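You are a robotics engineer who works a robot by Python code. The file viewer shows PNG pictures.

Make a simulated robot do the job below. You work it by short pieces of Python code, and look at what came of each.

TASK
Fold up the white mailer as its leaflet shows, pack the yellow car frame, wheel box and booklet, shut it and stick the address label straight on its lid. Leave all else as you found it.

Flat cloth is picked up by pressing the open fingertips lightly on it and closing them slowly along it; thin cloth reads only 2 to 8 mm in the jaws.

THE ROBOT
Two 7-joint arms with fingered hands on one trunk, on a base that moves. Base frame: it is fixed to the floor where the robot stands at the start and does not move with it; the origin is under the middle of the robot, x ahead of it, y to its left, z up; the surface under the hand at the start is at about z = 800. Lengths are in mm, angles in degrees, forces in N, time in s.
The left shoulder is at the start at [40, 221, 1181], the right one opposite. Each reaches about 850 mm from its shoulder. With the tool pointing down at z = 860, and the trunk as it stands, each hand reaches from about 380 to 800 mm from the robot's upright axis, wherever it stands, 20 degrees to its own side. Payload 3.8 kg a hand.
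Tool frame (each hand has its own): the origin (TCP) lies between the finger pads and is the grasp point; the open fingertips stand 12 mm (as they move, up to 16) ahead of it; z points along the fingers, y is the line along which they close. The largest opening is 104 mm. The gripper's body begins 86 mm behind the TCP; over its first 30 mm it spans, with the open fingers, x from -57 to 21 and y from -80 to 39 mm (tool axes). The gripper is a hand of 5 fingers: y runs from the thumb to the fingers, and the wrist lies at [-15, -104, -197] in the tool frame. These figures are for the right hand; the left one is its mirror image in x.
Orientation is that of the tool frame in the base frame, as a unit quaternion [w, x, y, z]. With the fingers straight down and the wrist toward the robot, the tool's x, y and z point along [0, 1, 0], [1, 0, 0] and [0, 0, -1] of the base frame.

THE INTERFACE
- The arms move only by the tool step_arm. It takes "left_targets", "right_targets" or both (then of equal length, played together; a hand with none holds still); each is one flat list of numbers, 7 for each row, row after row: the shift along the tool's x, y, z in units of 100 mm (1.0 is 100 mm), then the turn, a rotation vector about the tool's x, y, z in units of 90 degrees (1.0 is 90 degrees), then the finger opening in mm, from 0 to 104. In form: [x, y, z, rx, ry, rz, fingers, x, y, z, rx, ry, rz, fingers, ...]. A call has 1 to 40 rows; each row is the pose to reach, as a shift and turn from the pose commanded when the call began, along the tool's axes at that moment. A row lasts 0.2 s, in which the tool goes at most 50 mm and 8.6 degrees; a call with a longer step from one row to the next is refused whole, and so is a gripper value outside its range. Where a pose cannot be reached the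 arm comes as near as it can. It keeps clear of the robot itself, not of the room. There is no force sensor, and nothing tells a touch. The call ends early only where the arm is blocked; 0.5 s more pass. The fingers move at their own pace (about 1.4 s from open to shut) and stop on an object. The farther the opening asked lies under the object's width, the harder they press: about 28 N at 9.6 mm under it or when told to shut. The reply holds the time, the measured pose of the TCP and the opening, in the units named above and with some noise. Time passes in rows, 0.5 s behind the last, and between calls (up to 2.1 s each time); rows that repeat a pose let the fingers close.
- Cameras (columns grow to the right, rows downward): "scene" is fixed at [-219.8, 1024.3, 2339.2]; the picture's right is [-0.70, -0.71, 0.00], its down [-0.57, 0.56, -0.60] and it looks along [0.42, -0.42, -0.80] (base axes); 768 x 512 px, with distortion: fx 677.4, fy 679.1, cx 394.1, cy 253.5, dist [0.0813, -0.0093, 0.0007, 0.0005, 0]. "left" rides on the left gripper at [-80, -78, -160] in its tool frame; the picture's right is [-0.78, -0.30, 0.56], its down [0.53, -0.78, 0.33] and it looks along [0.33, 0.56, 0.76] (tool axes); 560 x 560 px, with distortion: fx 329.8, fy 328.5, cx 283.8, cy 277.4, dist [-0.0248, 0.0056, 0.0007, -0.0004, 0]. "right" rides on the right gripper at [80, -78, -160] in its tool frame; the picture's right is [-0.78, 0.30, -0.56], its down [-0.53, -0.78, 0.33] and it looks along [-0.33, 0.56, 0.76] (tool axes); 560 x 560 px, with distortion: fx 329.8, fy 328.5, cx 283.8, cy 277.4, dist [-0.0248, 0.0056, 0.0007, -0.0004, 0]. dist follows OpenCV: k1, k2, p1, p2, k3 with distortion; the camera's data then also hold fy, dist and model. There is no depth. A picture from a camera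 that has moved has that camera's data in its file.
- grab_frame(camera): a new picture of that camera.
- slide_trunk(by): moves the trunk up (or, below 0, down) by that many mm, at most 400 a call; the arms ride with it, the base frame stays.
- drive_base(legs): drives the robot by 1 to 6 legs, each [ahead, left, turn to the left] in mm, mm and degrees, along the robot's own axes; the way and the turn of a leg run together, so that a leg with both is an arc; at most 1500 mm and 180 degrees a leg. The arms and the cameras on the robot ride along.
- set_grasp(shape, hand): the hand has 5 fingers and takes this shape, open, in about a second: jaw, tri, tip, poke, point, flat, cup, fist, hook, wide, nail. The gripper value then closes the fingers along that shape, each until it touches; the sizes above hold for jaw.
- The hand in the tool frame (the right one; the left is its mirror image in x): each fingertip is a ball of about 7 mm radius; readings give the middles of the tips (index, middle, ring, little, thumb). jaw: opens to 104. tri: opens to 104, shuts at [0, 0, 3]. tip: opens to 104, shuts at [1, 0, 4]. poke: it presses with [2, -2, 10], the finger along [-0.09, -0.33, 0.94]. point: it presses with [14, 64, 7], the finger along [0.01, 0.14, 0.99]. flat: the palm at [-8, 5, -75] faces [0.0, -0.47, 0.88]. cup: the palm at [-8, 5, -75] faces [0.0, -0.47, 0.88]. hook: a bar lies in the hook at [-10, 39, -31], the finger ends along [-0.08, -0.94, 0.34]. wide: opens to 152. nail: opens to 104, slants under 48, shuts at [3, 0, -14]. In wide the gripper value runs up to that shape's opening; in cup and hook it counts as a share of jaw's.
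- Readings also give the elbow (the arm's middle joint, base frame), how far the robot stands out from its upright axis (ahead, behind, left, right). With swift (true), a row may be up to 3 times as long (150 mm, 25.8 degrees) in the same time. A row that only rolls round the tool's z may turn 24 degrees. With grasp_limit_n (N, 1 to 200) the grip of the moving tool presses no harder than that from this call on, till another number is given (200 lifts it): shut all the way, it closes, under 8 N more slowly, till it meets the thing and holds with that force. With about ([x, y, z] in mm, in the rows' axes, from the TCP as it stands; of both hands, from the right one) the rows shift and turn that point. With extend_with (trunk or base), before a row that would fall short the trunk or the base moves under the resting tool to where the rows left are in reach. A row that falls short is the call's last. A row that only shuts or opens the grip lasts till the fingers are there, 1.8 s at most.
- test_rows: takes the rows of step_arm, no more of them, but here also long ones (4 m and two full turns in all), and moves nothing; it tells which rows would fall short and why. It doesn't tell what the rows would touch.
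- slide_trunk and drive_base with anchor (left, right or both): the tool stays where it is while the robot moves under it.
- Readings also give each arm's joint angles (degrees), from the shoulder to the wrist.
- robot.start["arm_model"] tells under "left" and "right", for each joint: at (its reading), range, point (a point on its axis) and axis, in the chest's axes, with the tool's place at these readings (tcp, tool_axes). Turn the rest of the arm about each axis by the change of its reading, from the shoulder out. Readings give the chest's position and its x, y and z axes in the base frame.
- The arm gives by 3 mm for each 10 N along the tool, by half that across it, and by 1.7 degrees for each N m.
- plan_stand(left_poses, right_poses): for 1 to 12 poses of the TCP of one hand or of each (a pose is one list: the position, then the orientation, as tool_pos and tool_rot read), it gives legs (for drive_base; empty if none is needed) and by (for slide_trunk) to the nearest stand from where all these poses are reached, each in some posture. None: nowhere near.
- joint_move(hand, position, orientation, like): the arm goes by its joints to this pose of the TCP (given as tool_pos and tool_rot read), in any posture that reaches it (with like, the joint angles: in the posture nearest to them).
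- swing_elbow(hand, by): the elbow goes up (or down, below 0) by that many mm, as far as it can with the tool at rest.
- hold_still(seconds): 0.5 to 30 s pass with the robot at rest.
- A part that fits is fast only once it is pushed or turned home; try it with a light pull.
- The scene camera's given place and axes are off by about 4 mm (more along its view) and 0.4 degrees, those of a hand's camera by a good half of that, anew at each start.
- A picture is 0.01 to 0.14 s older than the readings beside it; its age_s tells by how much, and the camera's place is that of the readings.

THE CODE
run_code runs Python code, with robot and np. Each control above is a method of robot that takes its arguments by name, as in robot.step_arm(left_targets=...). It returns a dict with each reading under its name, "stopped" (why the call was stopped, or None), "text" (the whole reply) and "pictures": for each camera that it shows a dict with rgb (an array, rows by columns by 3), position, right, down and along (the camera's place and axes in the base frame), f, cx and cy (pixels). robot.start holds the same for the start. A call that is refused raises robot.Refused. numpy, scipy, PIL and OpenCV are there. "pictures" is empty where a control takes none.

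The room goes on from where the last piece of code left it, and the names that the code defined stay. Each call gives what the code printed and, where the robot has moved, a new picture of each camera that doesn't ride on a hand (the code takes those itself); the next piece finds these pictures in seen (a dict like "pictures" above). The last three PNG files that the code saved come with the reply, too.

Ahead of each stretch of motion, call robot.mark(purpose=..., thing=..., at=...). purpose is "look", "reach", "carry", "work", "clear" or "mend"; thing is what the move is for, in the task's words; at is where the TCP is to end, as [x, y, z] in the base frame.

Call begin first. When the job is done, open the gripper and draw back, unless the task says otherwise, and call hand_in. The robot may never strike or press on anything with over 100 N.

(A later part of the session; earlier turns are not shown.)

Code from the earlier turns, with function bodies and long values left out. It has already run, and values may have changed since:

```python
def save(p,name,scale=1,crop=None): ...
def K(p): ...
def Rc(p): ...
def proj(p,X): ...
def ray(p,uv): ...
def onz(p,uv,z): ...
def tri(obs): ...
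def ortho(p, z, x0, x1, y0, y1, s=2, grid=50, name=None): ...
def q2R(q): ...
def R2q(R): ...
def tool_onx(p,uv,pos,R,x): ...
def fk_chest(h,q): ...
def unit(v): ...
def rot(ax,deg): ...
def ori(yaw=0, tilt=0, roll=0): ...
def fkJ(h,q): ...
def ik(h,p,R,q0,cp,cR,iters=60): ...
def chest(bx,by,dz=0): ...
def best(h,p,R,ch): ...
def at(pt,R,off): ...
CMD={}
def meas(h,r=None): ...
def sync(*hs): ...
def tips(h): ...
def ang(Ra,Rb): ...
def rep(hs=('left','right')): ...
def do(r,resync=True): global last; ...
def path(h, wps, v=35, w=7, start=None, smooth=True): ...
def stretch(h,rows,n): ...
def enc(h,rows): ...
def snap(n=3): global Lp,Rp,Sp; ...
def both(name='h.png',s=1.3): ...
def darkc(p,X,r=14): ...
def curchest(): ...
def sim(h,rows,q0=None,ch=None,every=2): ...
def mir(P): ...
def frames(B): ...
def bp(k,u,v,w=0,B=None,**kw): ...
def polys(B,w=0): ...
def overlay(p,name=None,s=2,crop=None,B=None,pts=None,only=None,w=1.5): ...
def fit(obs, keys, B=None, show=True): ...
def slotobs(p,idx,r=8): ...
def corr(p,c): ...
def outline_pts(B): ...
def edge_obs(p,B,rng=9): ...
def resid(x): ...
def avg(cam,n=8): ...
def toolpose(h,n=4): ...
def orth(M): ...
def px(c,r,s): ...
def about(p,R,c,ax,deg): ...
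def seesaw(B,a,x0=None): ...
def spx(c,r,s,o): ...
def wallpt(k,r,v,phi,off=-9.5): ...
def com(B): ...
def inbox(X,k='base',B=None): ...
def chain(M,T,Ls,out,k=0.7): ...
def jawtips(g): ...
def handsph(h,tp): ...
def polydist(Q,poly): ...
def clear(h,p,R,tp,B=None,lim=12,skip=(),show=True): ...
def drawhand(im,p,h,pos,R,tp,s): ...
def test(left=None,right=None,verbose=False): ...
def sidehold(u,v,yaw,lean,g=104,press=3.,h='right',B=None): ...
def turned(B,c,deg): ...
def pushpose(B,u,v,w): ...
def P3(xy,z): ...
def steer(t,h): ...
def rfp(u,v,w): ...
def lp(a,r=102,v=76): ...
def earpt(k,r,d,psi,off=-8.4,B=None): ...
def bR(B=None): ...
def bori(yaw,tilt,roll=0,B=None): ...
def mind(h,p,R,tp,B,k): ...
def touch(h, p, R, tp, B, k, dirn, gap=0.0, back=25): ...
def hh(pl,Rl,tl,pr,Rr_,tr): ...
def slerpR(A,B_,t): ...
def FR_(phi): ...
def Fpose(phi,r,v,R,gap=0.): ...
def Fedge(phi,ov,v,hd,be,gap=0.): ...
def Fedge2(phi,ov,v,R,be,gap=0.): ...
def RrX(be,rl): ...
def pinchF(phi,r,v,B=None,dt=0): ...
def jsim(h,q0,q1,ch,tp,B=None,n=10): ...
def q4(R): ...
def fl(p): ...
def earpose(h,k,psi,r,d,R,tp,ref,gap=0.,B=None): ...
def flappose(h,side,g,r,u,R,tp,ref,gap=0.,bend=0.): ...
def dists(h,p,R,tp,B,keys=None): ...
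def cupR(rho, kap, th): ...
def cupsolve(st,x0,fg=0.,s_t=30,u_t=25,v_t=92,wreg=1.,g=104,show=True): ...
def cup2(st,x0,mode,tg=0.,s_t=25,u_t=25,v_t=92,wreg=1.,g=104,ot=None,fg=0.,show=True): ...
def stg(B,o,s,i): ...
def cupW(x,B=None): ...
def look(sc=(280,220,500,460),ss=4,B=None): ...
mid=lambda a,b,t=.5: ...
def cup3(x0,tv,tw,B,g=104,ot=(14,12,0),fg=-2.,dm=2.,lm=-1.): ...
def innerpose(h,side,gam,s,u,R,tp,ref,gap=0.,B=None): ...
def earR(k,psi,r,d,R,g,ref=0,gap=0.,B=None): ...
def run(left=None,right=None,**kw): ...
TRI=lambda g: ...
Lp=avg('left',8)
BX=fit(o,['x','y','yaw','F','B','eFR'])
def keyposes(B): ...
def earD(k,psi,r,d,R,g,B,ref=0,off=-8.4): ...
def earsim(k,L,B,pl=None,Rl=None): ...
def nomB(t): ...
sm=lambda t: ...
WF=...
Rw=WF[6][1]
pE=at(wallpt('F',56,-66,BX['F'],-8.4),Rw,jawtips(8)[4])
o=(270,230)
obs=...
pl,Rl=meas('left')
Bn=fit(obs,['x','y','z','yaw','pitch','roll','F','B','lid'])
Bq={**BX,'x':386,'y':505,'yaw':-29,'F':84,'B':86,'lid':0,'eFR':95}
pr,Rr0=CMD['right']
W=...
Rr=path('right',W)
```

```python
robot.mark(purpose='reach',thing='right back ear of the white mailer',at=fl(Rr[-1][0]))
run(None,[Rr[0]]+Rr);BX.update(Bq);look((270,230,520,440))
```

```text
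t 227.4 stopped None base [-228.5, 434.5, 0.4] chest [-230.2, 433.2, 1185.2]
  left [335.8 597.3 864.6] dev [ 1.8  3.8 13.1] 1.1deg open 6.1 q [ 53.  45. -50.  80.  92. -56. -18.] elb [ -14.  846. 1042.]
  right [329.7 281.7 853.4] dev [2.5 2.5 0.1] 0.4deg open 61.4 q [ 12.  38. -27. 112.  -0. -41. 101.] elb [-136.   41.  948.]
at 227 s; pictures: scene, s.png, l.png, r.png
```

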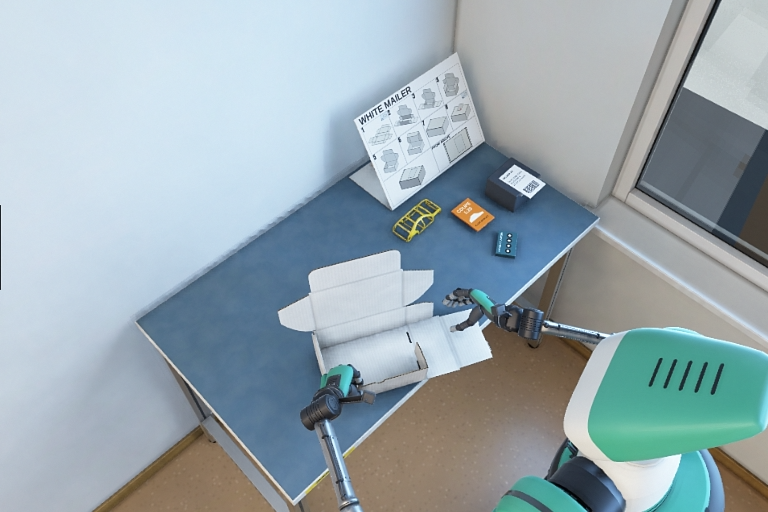

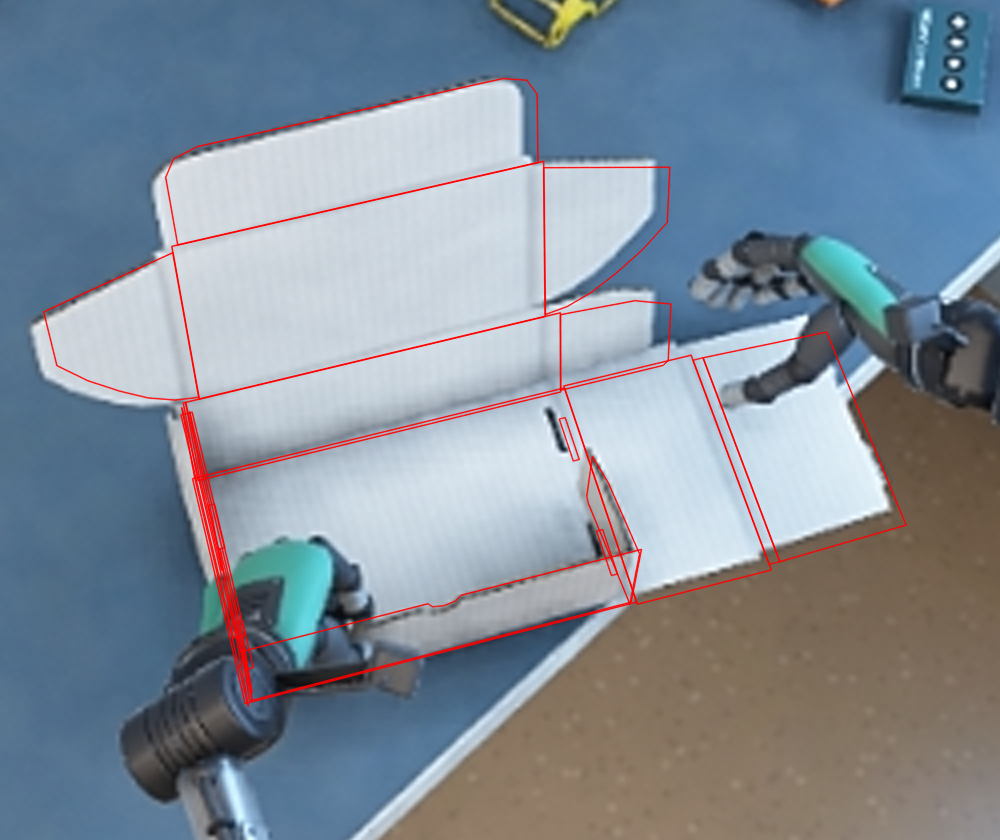

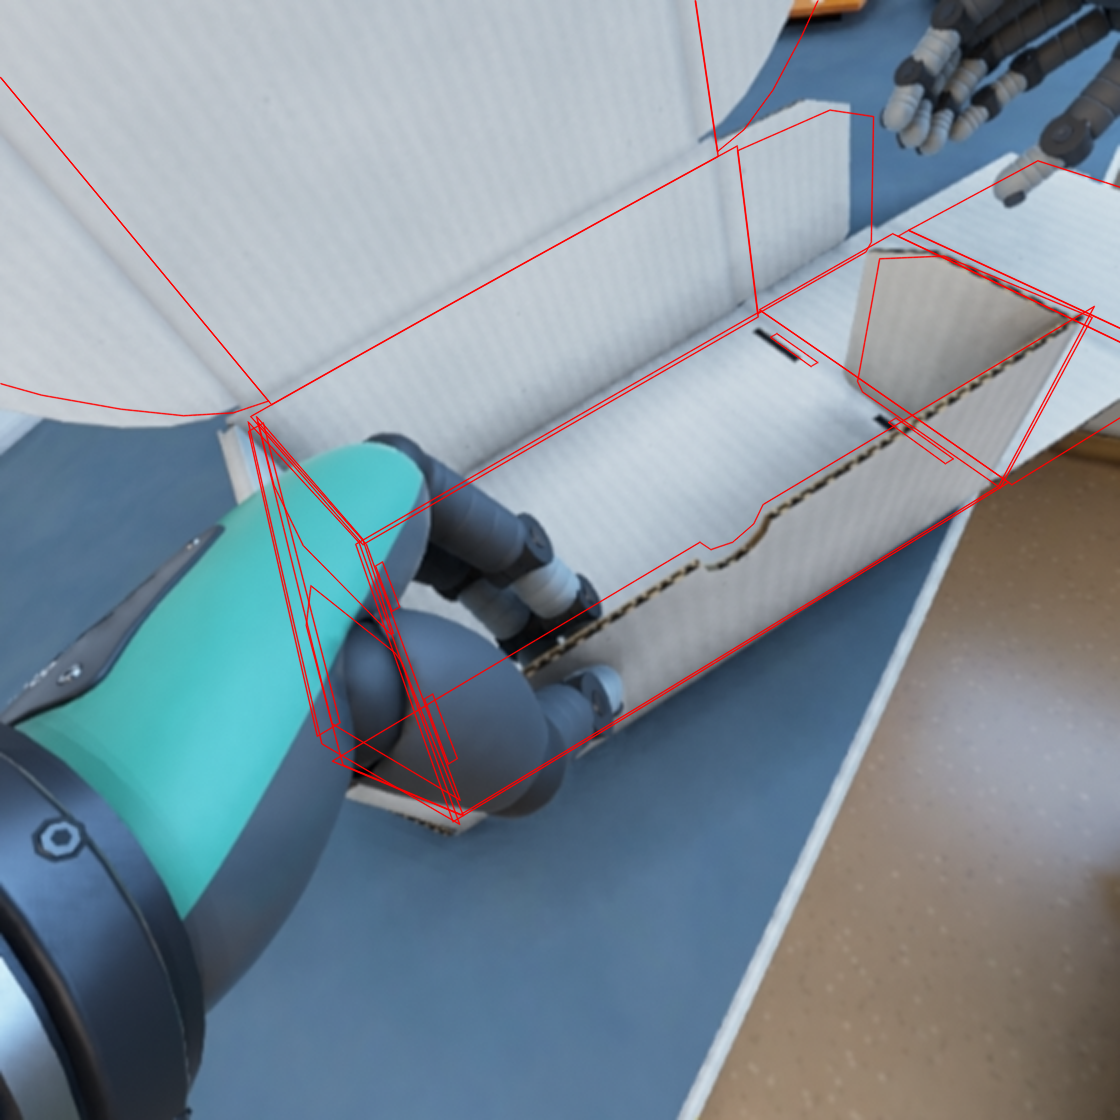

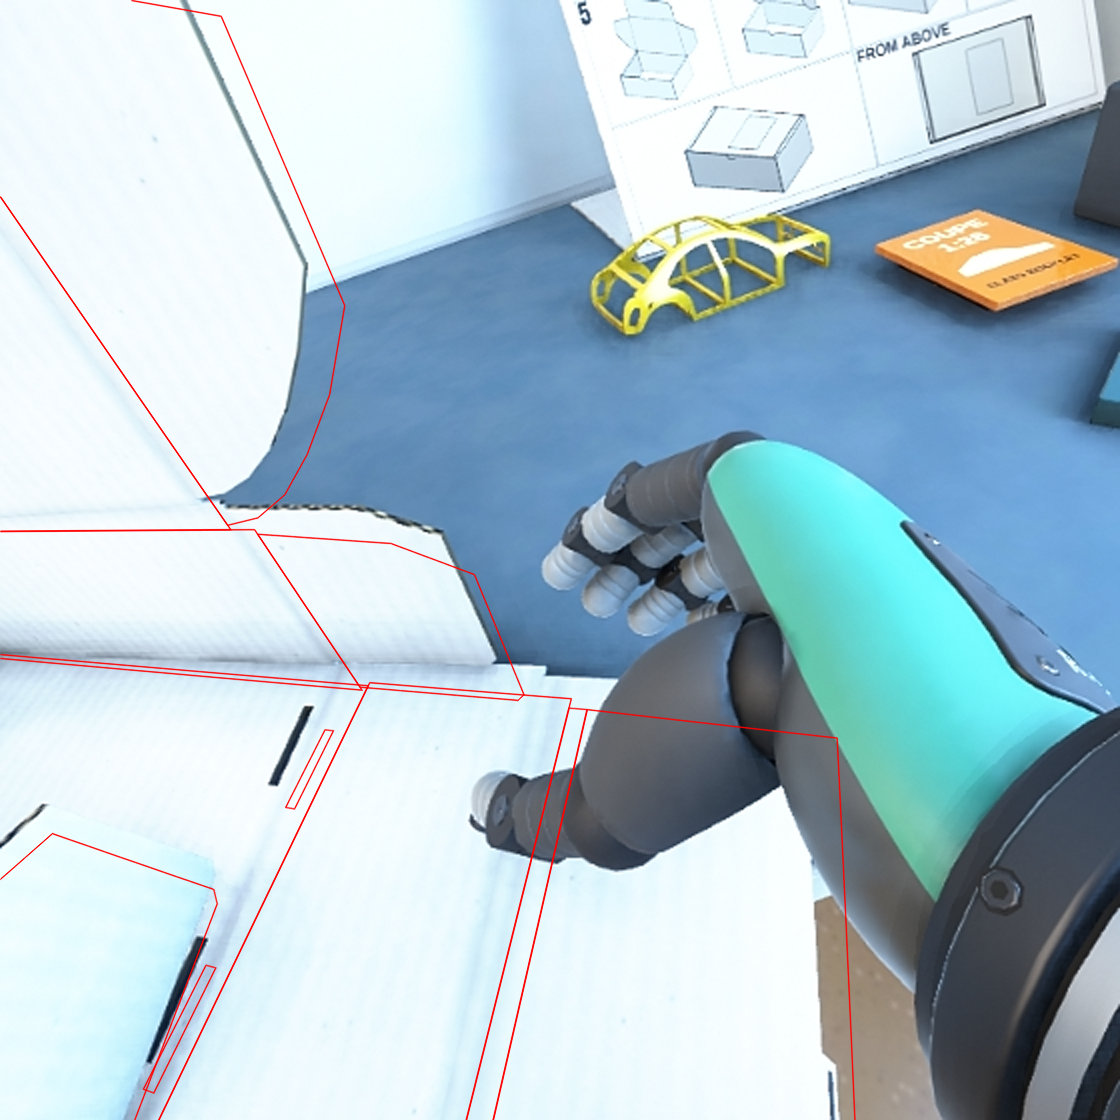

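```python
ITEMV=[Rp]
obs=[(Rp,'eBR',(148.5,-195.5),px(443,532,2)),(Rp,'base',(40,-117.7,1.3),px(291,745,2)),(Rp,'base',(-40,-117.7,1.3),px(178,1000,2)),(Rp,'B',(167.5,-121.5),px(222,503,2)),(Rp,'dR',(235.5,-190.5),px(305,264,2)),(Rp,'eFR',(-148.5,-195.5),px(45,805,2)),(Rp,'oR',(81,-212.5,1.3),px(546,666,2)),
(Lp,'base',(40,-117.7,1.3),px(777,345,2)),(Lp,'eBR',(148.5,-195.5),px(849,104,2)),(Lp,'F',(-167.5,10),px(698,564,2)),(Lp,'F',(-167.5,-10),px(768,518,2)),(Lp,'F',(-167.5,-121.5),px(1080,317,2)),(Lp,'eFR',(-148.5,-195.5),px(868,250,2)),
(Sp,'base',(40,-117.7,1.3),spx(557,430,4,o)),(Sp,'eBR',(148.5,-195.5),spx(654,293,4,o)),(Sp,'dR',(289.5,-190.5),spx(655,160,4,o)),(Sp,'dL',(289.5,190.5),spx(31,326,4,o))]
Bn=fit(obs,['x','y','z','yaw','pitch','roll','F','B','lid','eFR'])
print([bp('base',u,v,B=Bn).round(1) for u in(-79.5,79.5) for v in (-124.5,124.5)])
print(inbox(tips('left'),'F',Bn).round(1))
```

```text
{'x': 389.8, 'y': 510.5, 'z': 805.6, 'yaw': -26.6, 'pitch': -3.1, 'roll': 0.0, 'F': 84.8, 'B': 84.6, 'lid': -0.5, 'eFR': 93.4} res [ 0.7  2.7 -0.4  2.3  1.5 -3.8  0.4 -0.6 -1.5 -0.   0.2  5.9 -0.1 -1.  -0.5 -0.8 -2.3 -0.6  1.  -2.3 -2.9  0.5  1.  -2.8  0.2  1.2 -0.1  0.6 -0.4 -0.8 -0.9
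 -1.  -1.  -0.8]
[array([263. , 434.9, 801.3]), array([374.7, 657.4, 801.5]), array([404.9, 363.7, 809.8]), array([516.6, 586.2, 810. ])]
[[-141.6   44.8    7.4]
 [-136.5   60.5    9.2]
 [-194.6   99.6   10.2]
 [-196.   113.    11.1]
 [-143.7   53.    -3.7]]
at 227 s; pictures: none, as the robot has not moved
```

```python
BX.update(Bn);BX.update(pitch=0,roll=0,z=801.3,F=86.5)
pl,Rl=CMD['left'];pl2=pl+bR()@[5,3,0]
WB=earsim('eBR',[(0,52,46,60,0,8,50),(30,53,48,60,0,8,48),(60,54,50,56,0,8,42),(90,55,53,50,0,8,32),(120,55,55,50,0,10,24),(150,55,58,70,0,16,18),(172,55,58,80,0,20,15)],BX,pl2,Rl)
print(inbox(CMD['right'][0]))
Rr=path('right',[(WB[0][0]+bR()@[9,-30,0],WB[0][1],60,18),(WB[0][0]+bR()@[6,0,0],WB[0][1],60,16)]+[(w[0],w[1],60,14) for w in WB[1:3]]+[(WB[3][0],WB[3][1],52,14)])
for p,R,g in Rr[:5]: print(inbox(p).round(),g,clear('right',p,R,jawtips(g),lim=15,show=False))
Lr=path('left',[(pl2,Rl,0,3)])
if test(Lr,Rr):
    robot.mark(purpose='work',thing='right back ear of the white mailer',at=fl(WB[3][0]))
    run(Lr,Rr,pad=True);BX['eBR']=90;look((270,230,520,440))
```

```text
0 [  55. -171.   46.] {'eBR': ('index3', 0)} (208, 'index2', 'thumb3')
30 [  30. -171.   49.] {'eBR': ('index3', 0)} (200, 'index2', 'thumb3')
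60 [  10. -158.   53.] {'eBR': ('index3', 0)} (183, 'index2', 'thumb3')
90 [  -1. -135.   56.] {'eFR': ('thumb3', 3), 'eBR': ('index3', 0)} (161, 'index2', 'thumb3')
120 [   1. -106.   56.] {'eFR': ('thumb2', -6), 'eBR': ('index3', 0)} (111, 'camera', 'camera')
150 [  7. -79.  49.] {'eBR': ('index3', 0)} (66, 'camera', 'camera')
172 [ 22. -68.  43.] {'B': ('middle2', 6), 'eBR': ('index3', 0)} (59, 'camera', 'camera')
[  47.8 -234.8   52. ]
[  55. -219.   49.] 60 {'eBR': ('index3', 14)}
[  63. -203.   46.] 60 {'eBR': ('index3', 8)}
[  63. -188.   46.] 60 {'eBR': ('index3', 8)}
[  61. -172.   46.] 60 {'eBR': ('index3', 6)}
[  49. -171.   47.] 60 {'eBR': ('index3', -6)}
left 2 rows: every row is in reach
right 10 rows: every row is in reach
t 230.5 stopped None base [-228.5, 434.5, 0.4] chest [-229.5, 432.9, 1183.3]
  left [340.3 595.4 864.3] dev [ 0.5  1.5 12.8] 0.8deg open 5.9 q [ 54.  44. -50.  78.  92. -57. -19.] elb [ -12.  838. 1040.]
  right [330.2 392.2 859.4] dev [1.5 1.9 1.7] 0.7deg open 51.3 q [ 28.  22. -43. 107.  -7. -70.  90.] elb [-60. 123. 928.]
at 231 s; pictures: scene, s.png, l.png, r.png
```

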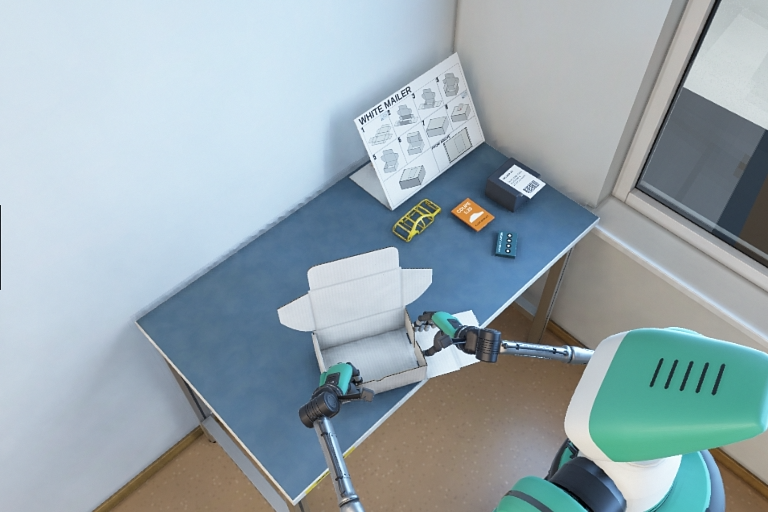

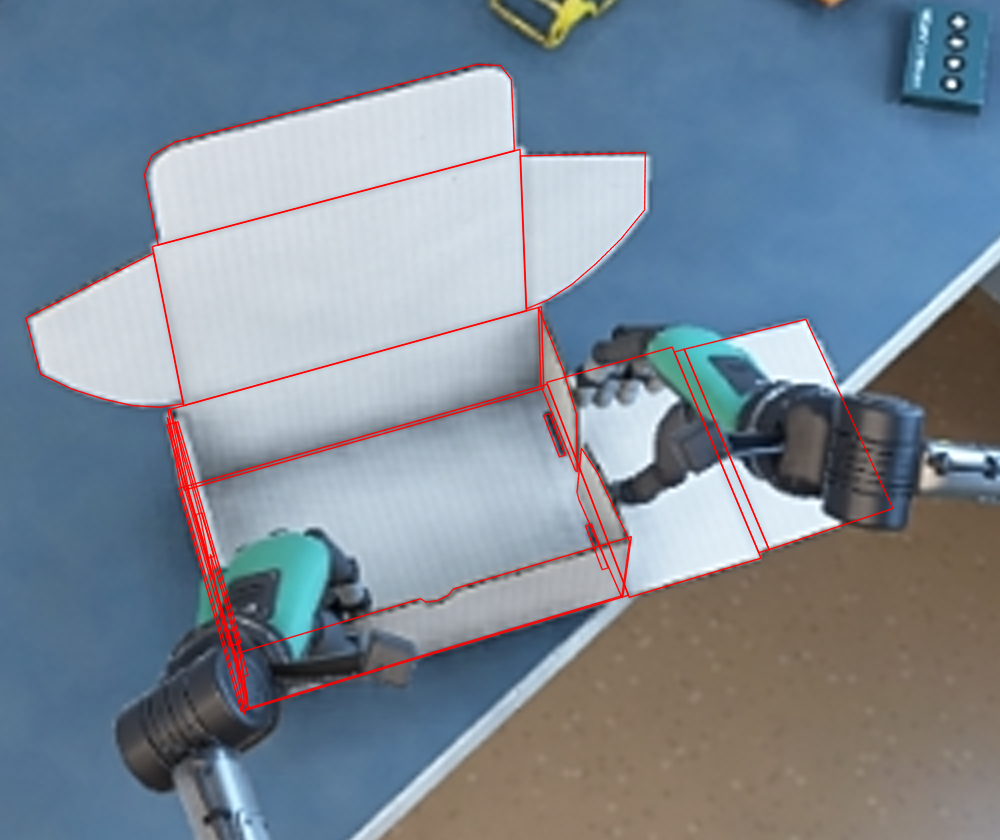

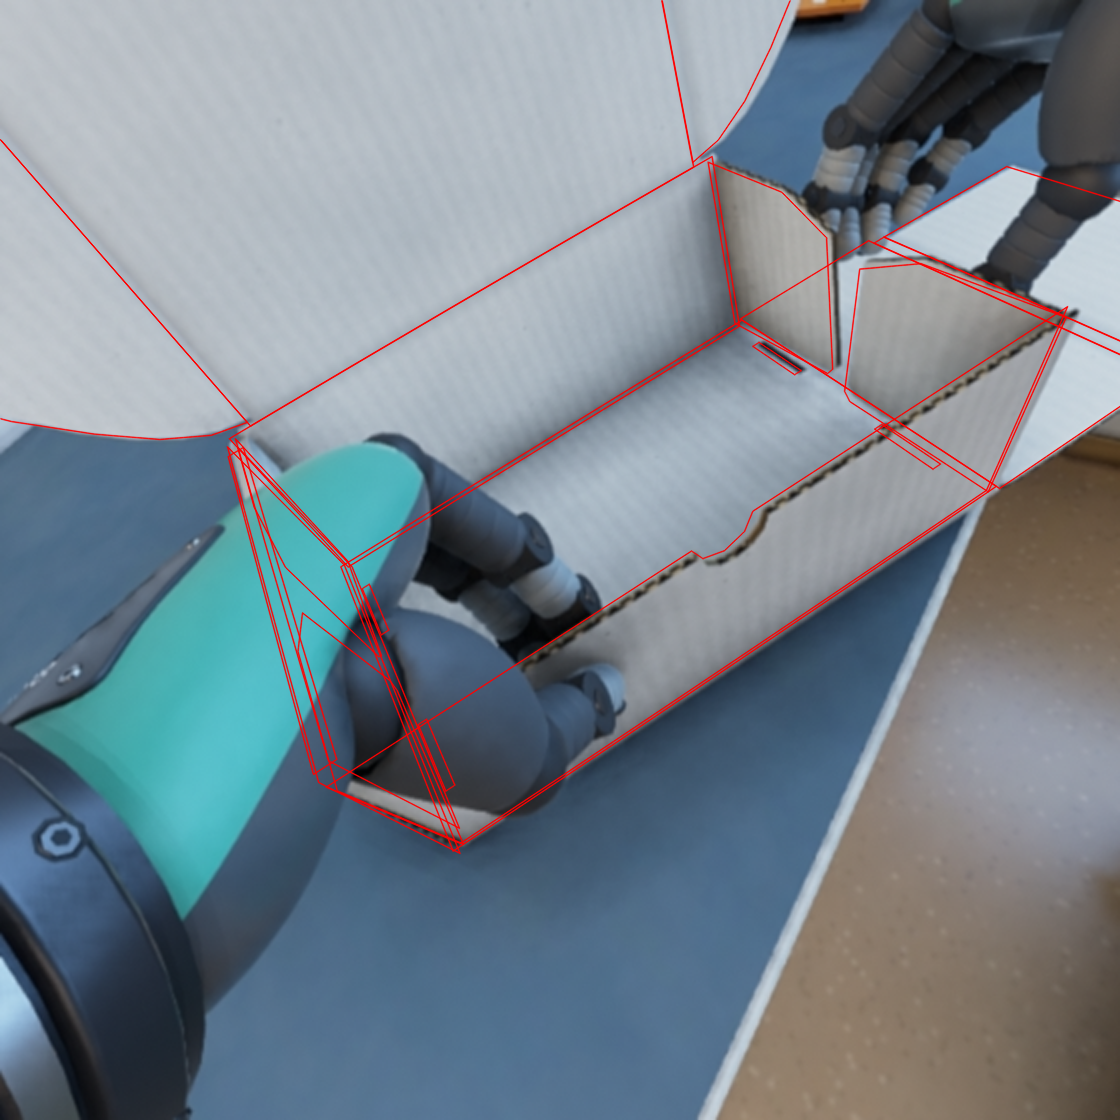

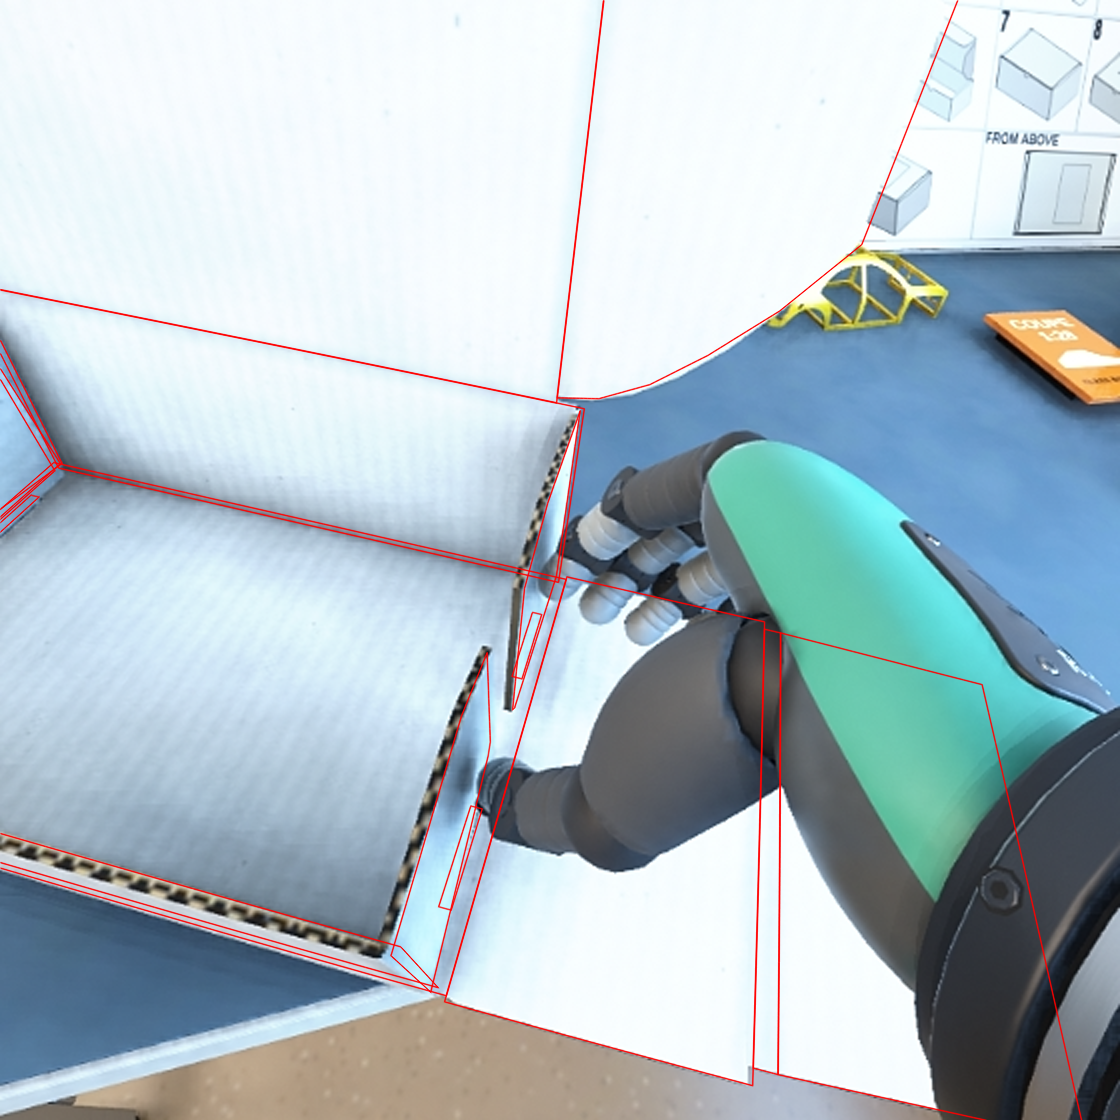

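```python
BX.update(F=84.5,eFR=93)
def earfree(k,p,R,tp,B,start):
    for psi in range(start,181,2):
        if mind('right',p,R,tp,{**B,k:psi},k)[0]>-0.5: return psi
    return 999
L=[(105,55,54,54,0,8,28),(120,55,55,60,0,9,24),(135,55,56,68,0,10,21),(150,55,57,78,0,12,18),(162,55,57,88,0,14,16),(173,55,57,94,0,15,15)]
WB2=[];pf=93
for psi,r,d,g,hd,tl,ro in L:
    R=bori(hd,tl,ro);p,R,tp=earD('eBR',psi,r,d,R,g,BX);WB2.append((p,R,g))
    pf=earfree('eFR',p,R,tp,BX,pf)
    print(psi,inbox(p).round(),'front ear',pf,mind('right',p,R,tp,{**BX,'eFR':pf},'eFR')[1:],clear('right',p,R,tp,{**BX,'eBR':psi,'eFR':pf},lim=12,show=False),hh(*meas('left'),TRI(3),p,R,tp))
```

```text
105 [  -4. -121.   57.] front ear 107 ('thumb3', array([ -37.6, -117.2,   50.1])) {'eFR': ('thumb3', 0), 'eBR': ('index3', 0)} (141, 'camera', 'camera')
120 [  -4. -106.   56.] front ear 133 ('thumb2', array([ -53.8, -107.6,   63.9])) {'eFR': ('thumb2', 1), 'eBR': ('index3', 0)} (115, 'camera', 'camera')
135 [ -2. -92.  54.] front ear 147 ('thumb2', array([-54.4, -93.2,  61.7])) {'eFR': ('thumb2', 0), 'eBR': ('index3', 0)} (94, 'camera', 'camera')
150 [  3. -80.  51.] front ear 155 ('thumb2', array([-52.8, -80.1,  57.1])) {'eFR': ('thumb2', 1), 'eBR': ('index3', 0)} (77, 'camera', 'camera')
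162 [  8. -73.  48.] front ear 157 ('thumb2', array([-50.1, -72.3,  51.8])) {'eFR': ('thumb2', 1), 'eBR': ('index3', 0)} (69, 'camera', 'camera')
173 [ 16. -69.  45.] front ear 157 ('thumb2', array([-44.5, -67.7,  48.1])) {'B': ('middle2', 6), 'eFR': ('thumb2', 4), 'eBR': ('index3', 0)} (68, 'camera', 'camera')
at 231 s; pictures: none, as the robot has not moved
```

```python
Rr=[(p,R,g) for p,R,g in WB2]
if test(None,Rr):
    robot.mark(purpose='work',thing='right back ear of the white mailer',at=fl(Rr[-1][0]))
    run(None,Rr);BX.update(eBR=172,eFR=152);look((270,230,520,440));print(inbox(tips('right')))
```

```text
right 6 rows: every row is in reach
t 232.2 stopped None base [-228.5, 434.5, 0.4] chest [-229.6, 433.2, 1183.3]
  left [340.4 595.4 864.3] dev [ 0.6  1.5 12.8] 0.8deg open 5.9 q [ 54.  44. -50.  78.  92. -57. -19.] elb [ -12.  838. 1040.]
  right [371.4 445.  848.4] dev [-1.6  3.4  2. ] 0.6deg open 91.9 q [ 42.   5. -52.  83. -18. -80.  86.] elb [  3. 212. 956.]
[[  68.1  -63.3   60. ]
 [  66.7  -80.3   54.5]
 [  66.4  -97.6   52.3]
 [  59.7 -116.5   66.3]
 [ -45.9  -61.6   31.4]]
at 232 s; pictures: scene, s.png, l.png, r.png
```

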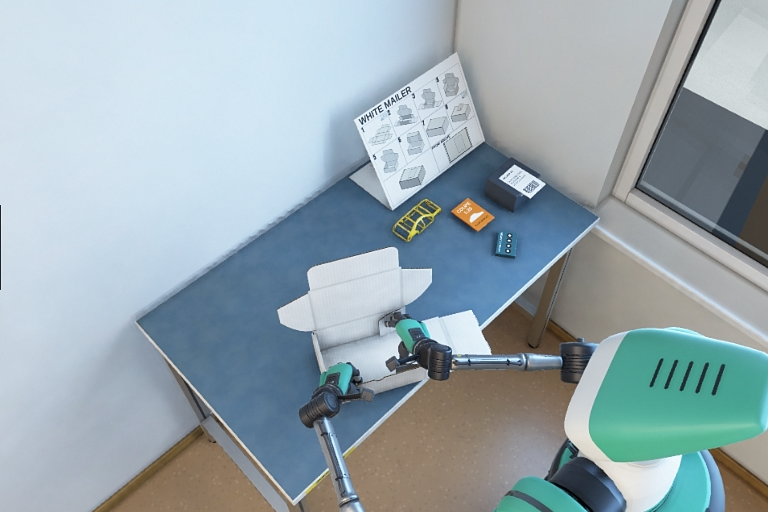

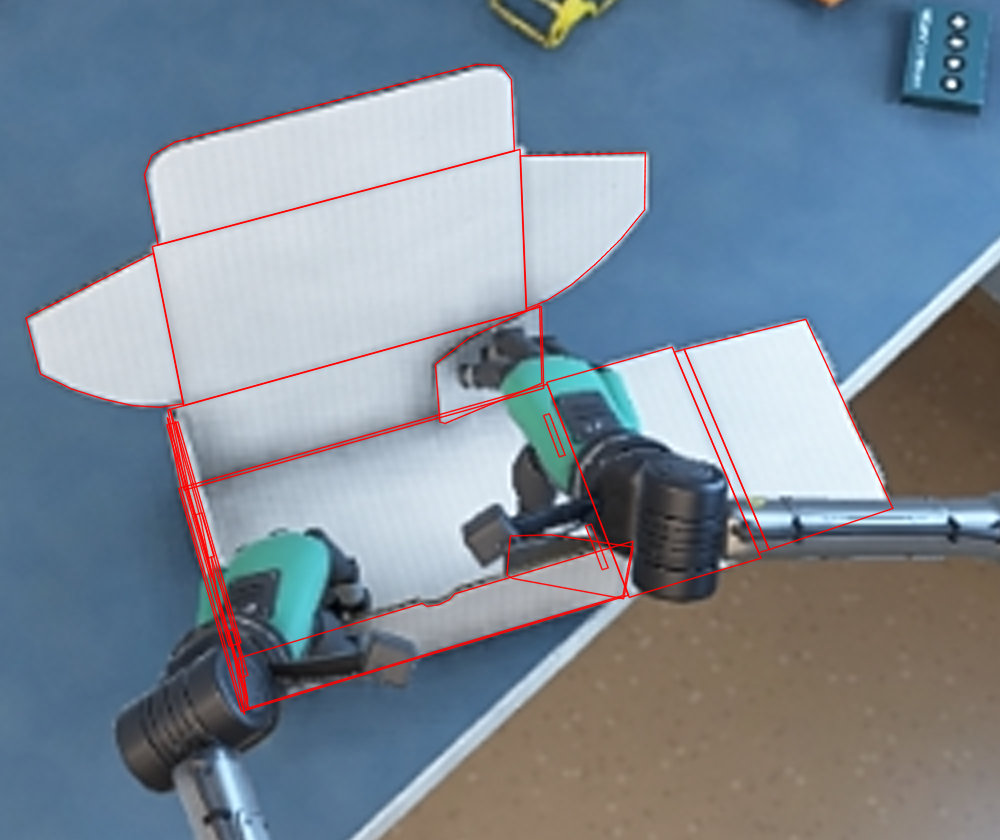

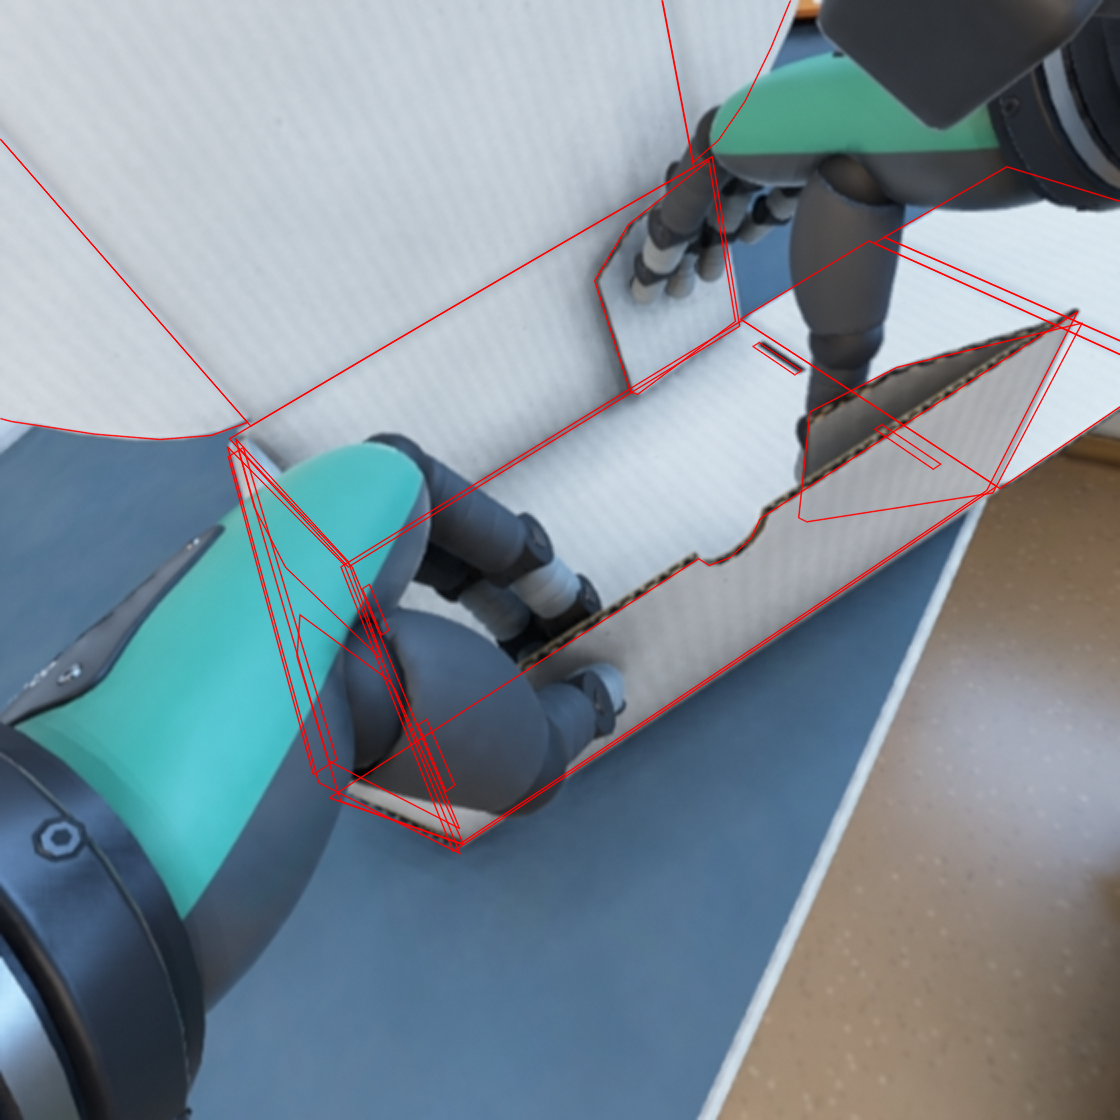

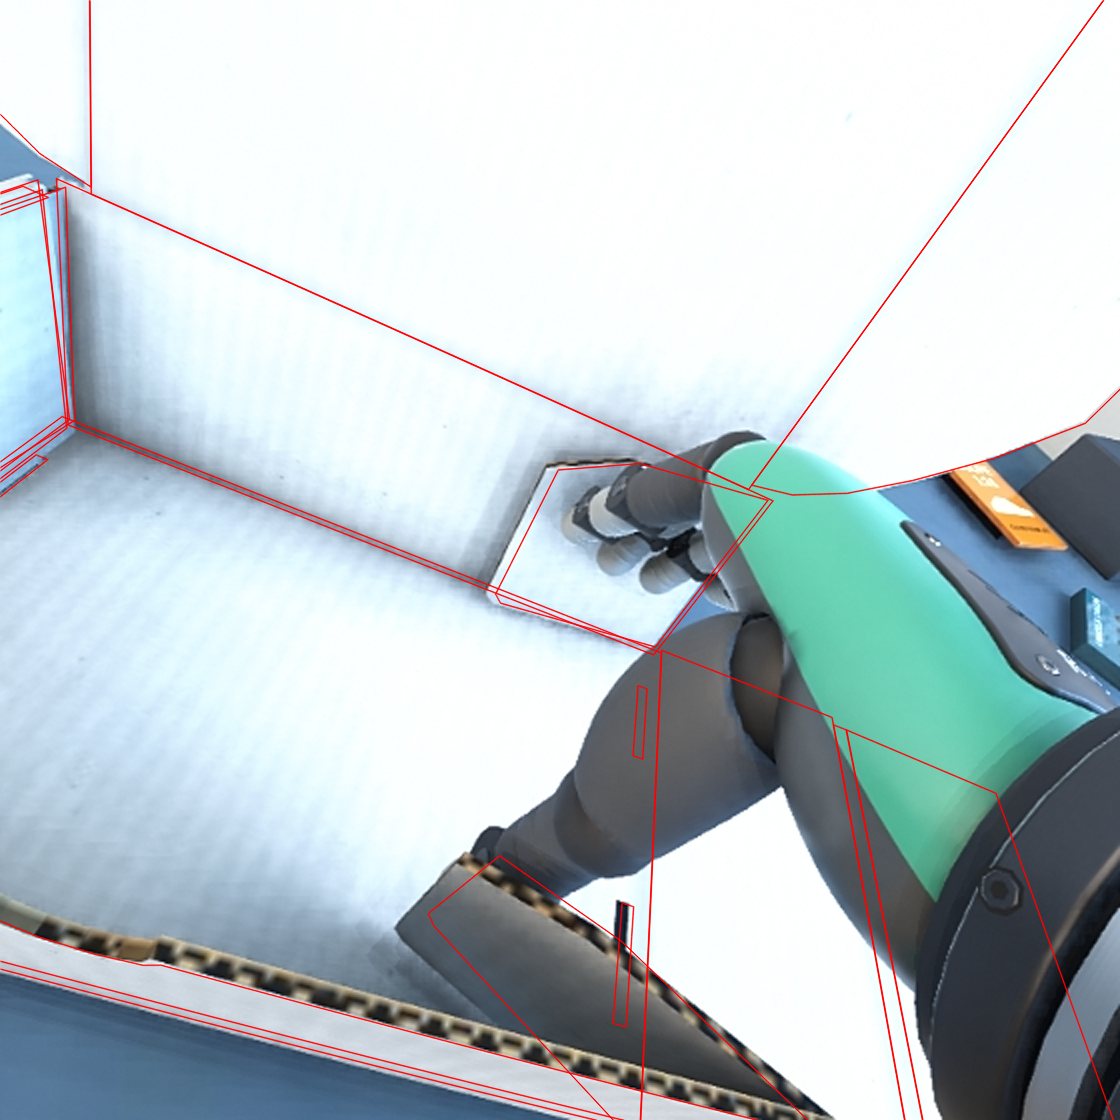

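```python
BX.update(eBR=91,eFR=93,F=85.5)
tp=jawtips(104)
R60=bori(90,60)
pU=at(bp('base',-52,-288,-22),R60,tp[0])
print('under',inbox(pU).round(),clear('right',pU,R60,tp,lim=25,show=False))
W=[(WB2[3][0],WB2[3][1],90,25),(WB2[1][0],WB2[1][1],90,28),(bp('base',-8,-170,58),bori(8,8,26),104,35),(bp('base',-25,-260,62),bori(35,12,18),104,40),(bp('base',-48,-355,25),bori(65,28,8),104,40),(pU+bR()@[-4,-32,18],bori(86,52,1),104,36),(pU+bR()@[0,-22,-1],R60,104,25),(pU,R60,104,14)]
Rr=path('right',W)
for p,R,g in Rr: print(inbox(p).round(),g,clear('right',p,R,jawtips(g),lim=15,show=False))
test(None,Rr);qU=sim('right',Rr,every=3);
```

```text
under [ -46. -321.  -71.] {'iR': ('middle2', -1), 'table': ('little3', 10)}
[  1. -87.  52.] 90 {'eFR': ('thenar', 11), 'eBR': ('ring2', -8)}
[  -5. -114.   56.] 104 {'F': ('thumb2', 7), 'eFR': ('thumb2', -11), 'eBR': ('index2', -8)}
[  -7. -148.   57.] 104 {'eBR': ('index3', 10)}
[  -9. -178.   58.] 104 {}
[ -14. -200.   59.] 104 {}
[ -18. -223.   60.] 104 {}
[ -22. -245.   61.] 104 {}
[ -27. -267.   59.] 104 {}
[ -32. -287.   51.] 104 {}
[ -36. -307.   44.] 104 {}
[ -41. -327.   36.] 104 {}
[ -46. -347.   28.] 104 {}
[ -48. -355.   15.] 104 {}
[ -49. -354.   -2.] 104 {}
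[ -49. -354.  -19.] 104 {'iR': ('middle3', 9)}
[ -50. -354.  -36.] 104 {'iR': ('index3', -1)}
[ -50. -353.  -53.] 104 {'iR': ('index3', 3)}
[ -47. -346.  -67.] 104 {'iR': ('middle3', 10)}
[ -46. -335.  -72.] 104 {'iR': ('middle2', 5)}
[ -46. -321.  -71.] 104 {'iR': ('middle2', -1), 'table': ('little3', 10)}
right 20 rows: every row is in reach
   0 p [352. 433. 854.] e0 m34 [ 40.  11. -51.  93. -11. -81.  87.] elb [-10. 181. 948.] wr [ 194.  432. 1012.]
   3 p [302. 356. 860.] e0 m30 [ 32.  37. -47. 114.   7. -68.  84.] elb [-60.  56. 966.] wr [ 149.  306. 1015.]
   6 p [260. 301. 863.] e0 m21 [ 31.  59. -48. 123.  23. -49.  70.] elb [ -96.  -25. 1034.] wr [ 123.  220. 1020.]
   9 p [220. 253. 845.] e0 m20 [ 21.  77. -47. 124.  19. -19.  63.] elb [-144.  -66. 1099.] wr [ 87. 139. 985.]
   12 p [188. 215. 816.] e0 m29 [-14.  76. -19. 115.  -2.  12.  64.] elb [-187.  -69. 1095.] wr [ 63.  66. 928.]
   15 p [187. 217. 766.] e0 m54 [ -2.  59. -29.  90.  -9.  44.  52.] elb [-184.  -30. 1014.] wr [ 78.  30. 823.]
   18 p [198. 232. 729.] e0 m44 [ 14.  43. -39.  60. -11.  71.  44.] elb [-132.   27.  958.] wr [112.  26. 738.]
   19 p [205. 244. 730.] e0 m46 [ 15.  42. -41.  61. -10.  69.  44.] elb [-128.   30.  957.] wr [118.  38. 738.]
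at 232 s; pictures: scene
```

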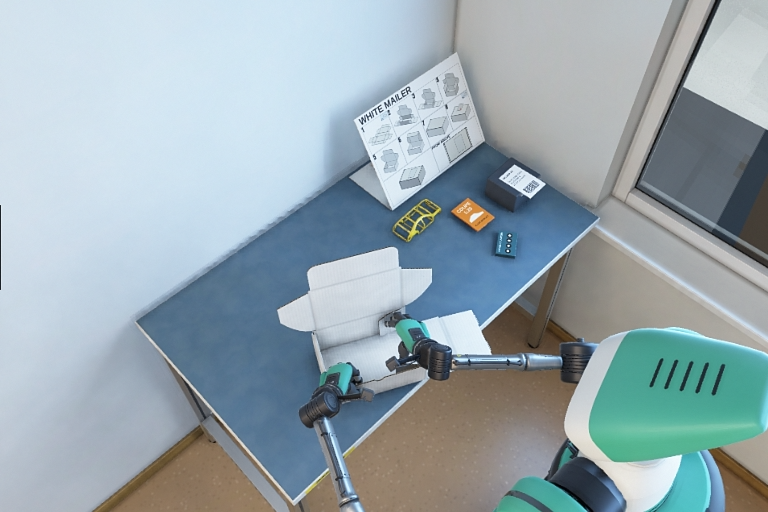

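```python
R60=bori(90,58)
pU=at(bp('base',-52,-288,-24),R60,tp[0])
W=[(WB2[3][0],WB2[3][1],84,25),(WB2[1][0],WB2[1][1],84,28),(bp('base',-8,-170,58),bori(8,8,26),84,35),(bp('base',-25,-265,60),bori(35,14,18),104,40),(bp('base',-48,-362,20),bori(65,32,8),104,40),(pU+bR()@[-4,-50,14],bori(86,53,1),104,36),(pU+bR()@[0,-28,-1],R60,104,25)]
Rr=path('right',W)
print([clear('right',p,R,jawtips(g),lim=12,show=False) for p,R,g in Rr[3:]])
if test(None,Rr):
    robot.mark(purpose='reach',thing='right side flap of the white mailer',at=fl(Rr[-1][0]))
    run(None,Rr);look((270,230,560,440))
```

```text
[{}, {}, {}, {}, {}, {}, {}, {}, {}, {}, {}, {}, {}, {}, {}]
right 18 rows: every row is in reach
t 237.0 stopped None base [-228.5, 434.5, 0.4] chest [-229.4, 432.9, 1183.5]
  left [340.6 595.3 864. ] dev [ 0.8  1.4 12.5] 0.8deg open 5.9 q [ 54.  44. -50.  78.  92. -57. -19.] elb [ -12.  838. 1040.]
  right [189.  217.8 730.9] dev [-2.2  0.4  2.6] 0.5deg open 101.2 q [ 10.  43. -32.  63. -17.  71.  47.] elb [-144.   26.  959.]
at 237 s; pictures: scene, s.png, l.png, r.png
```

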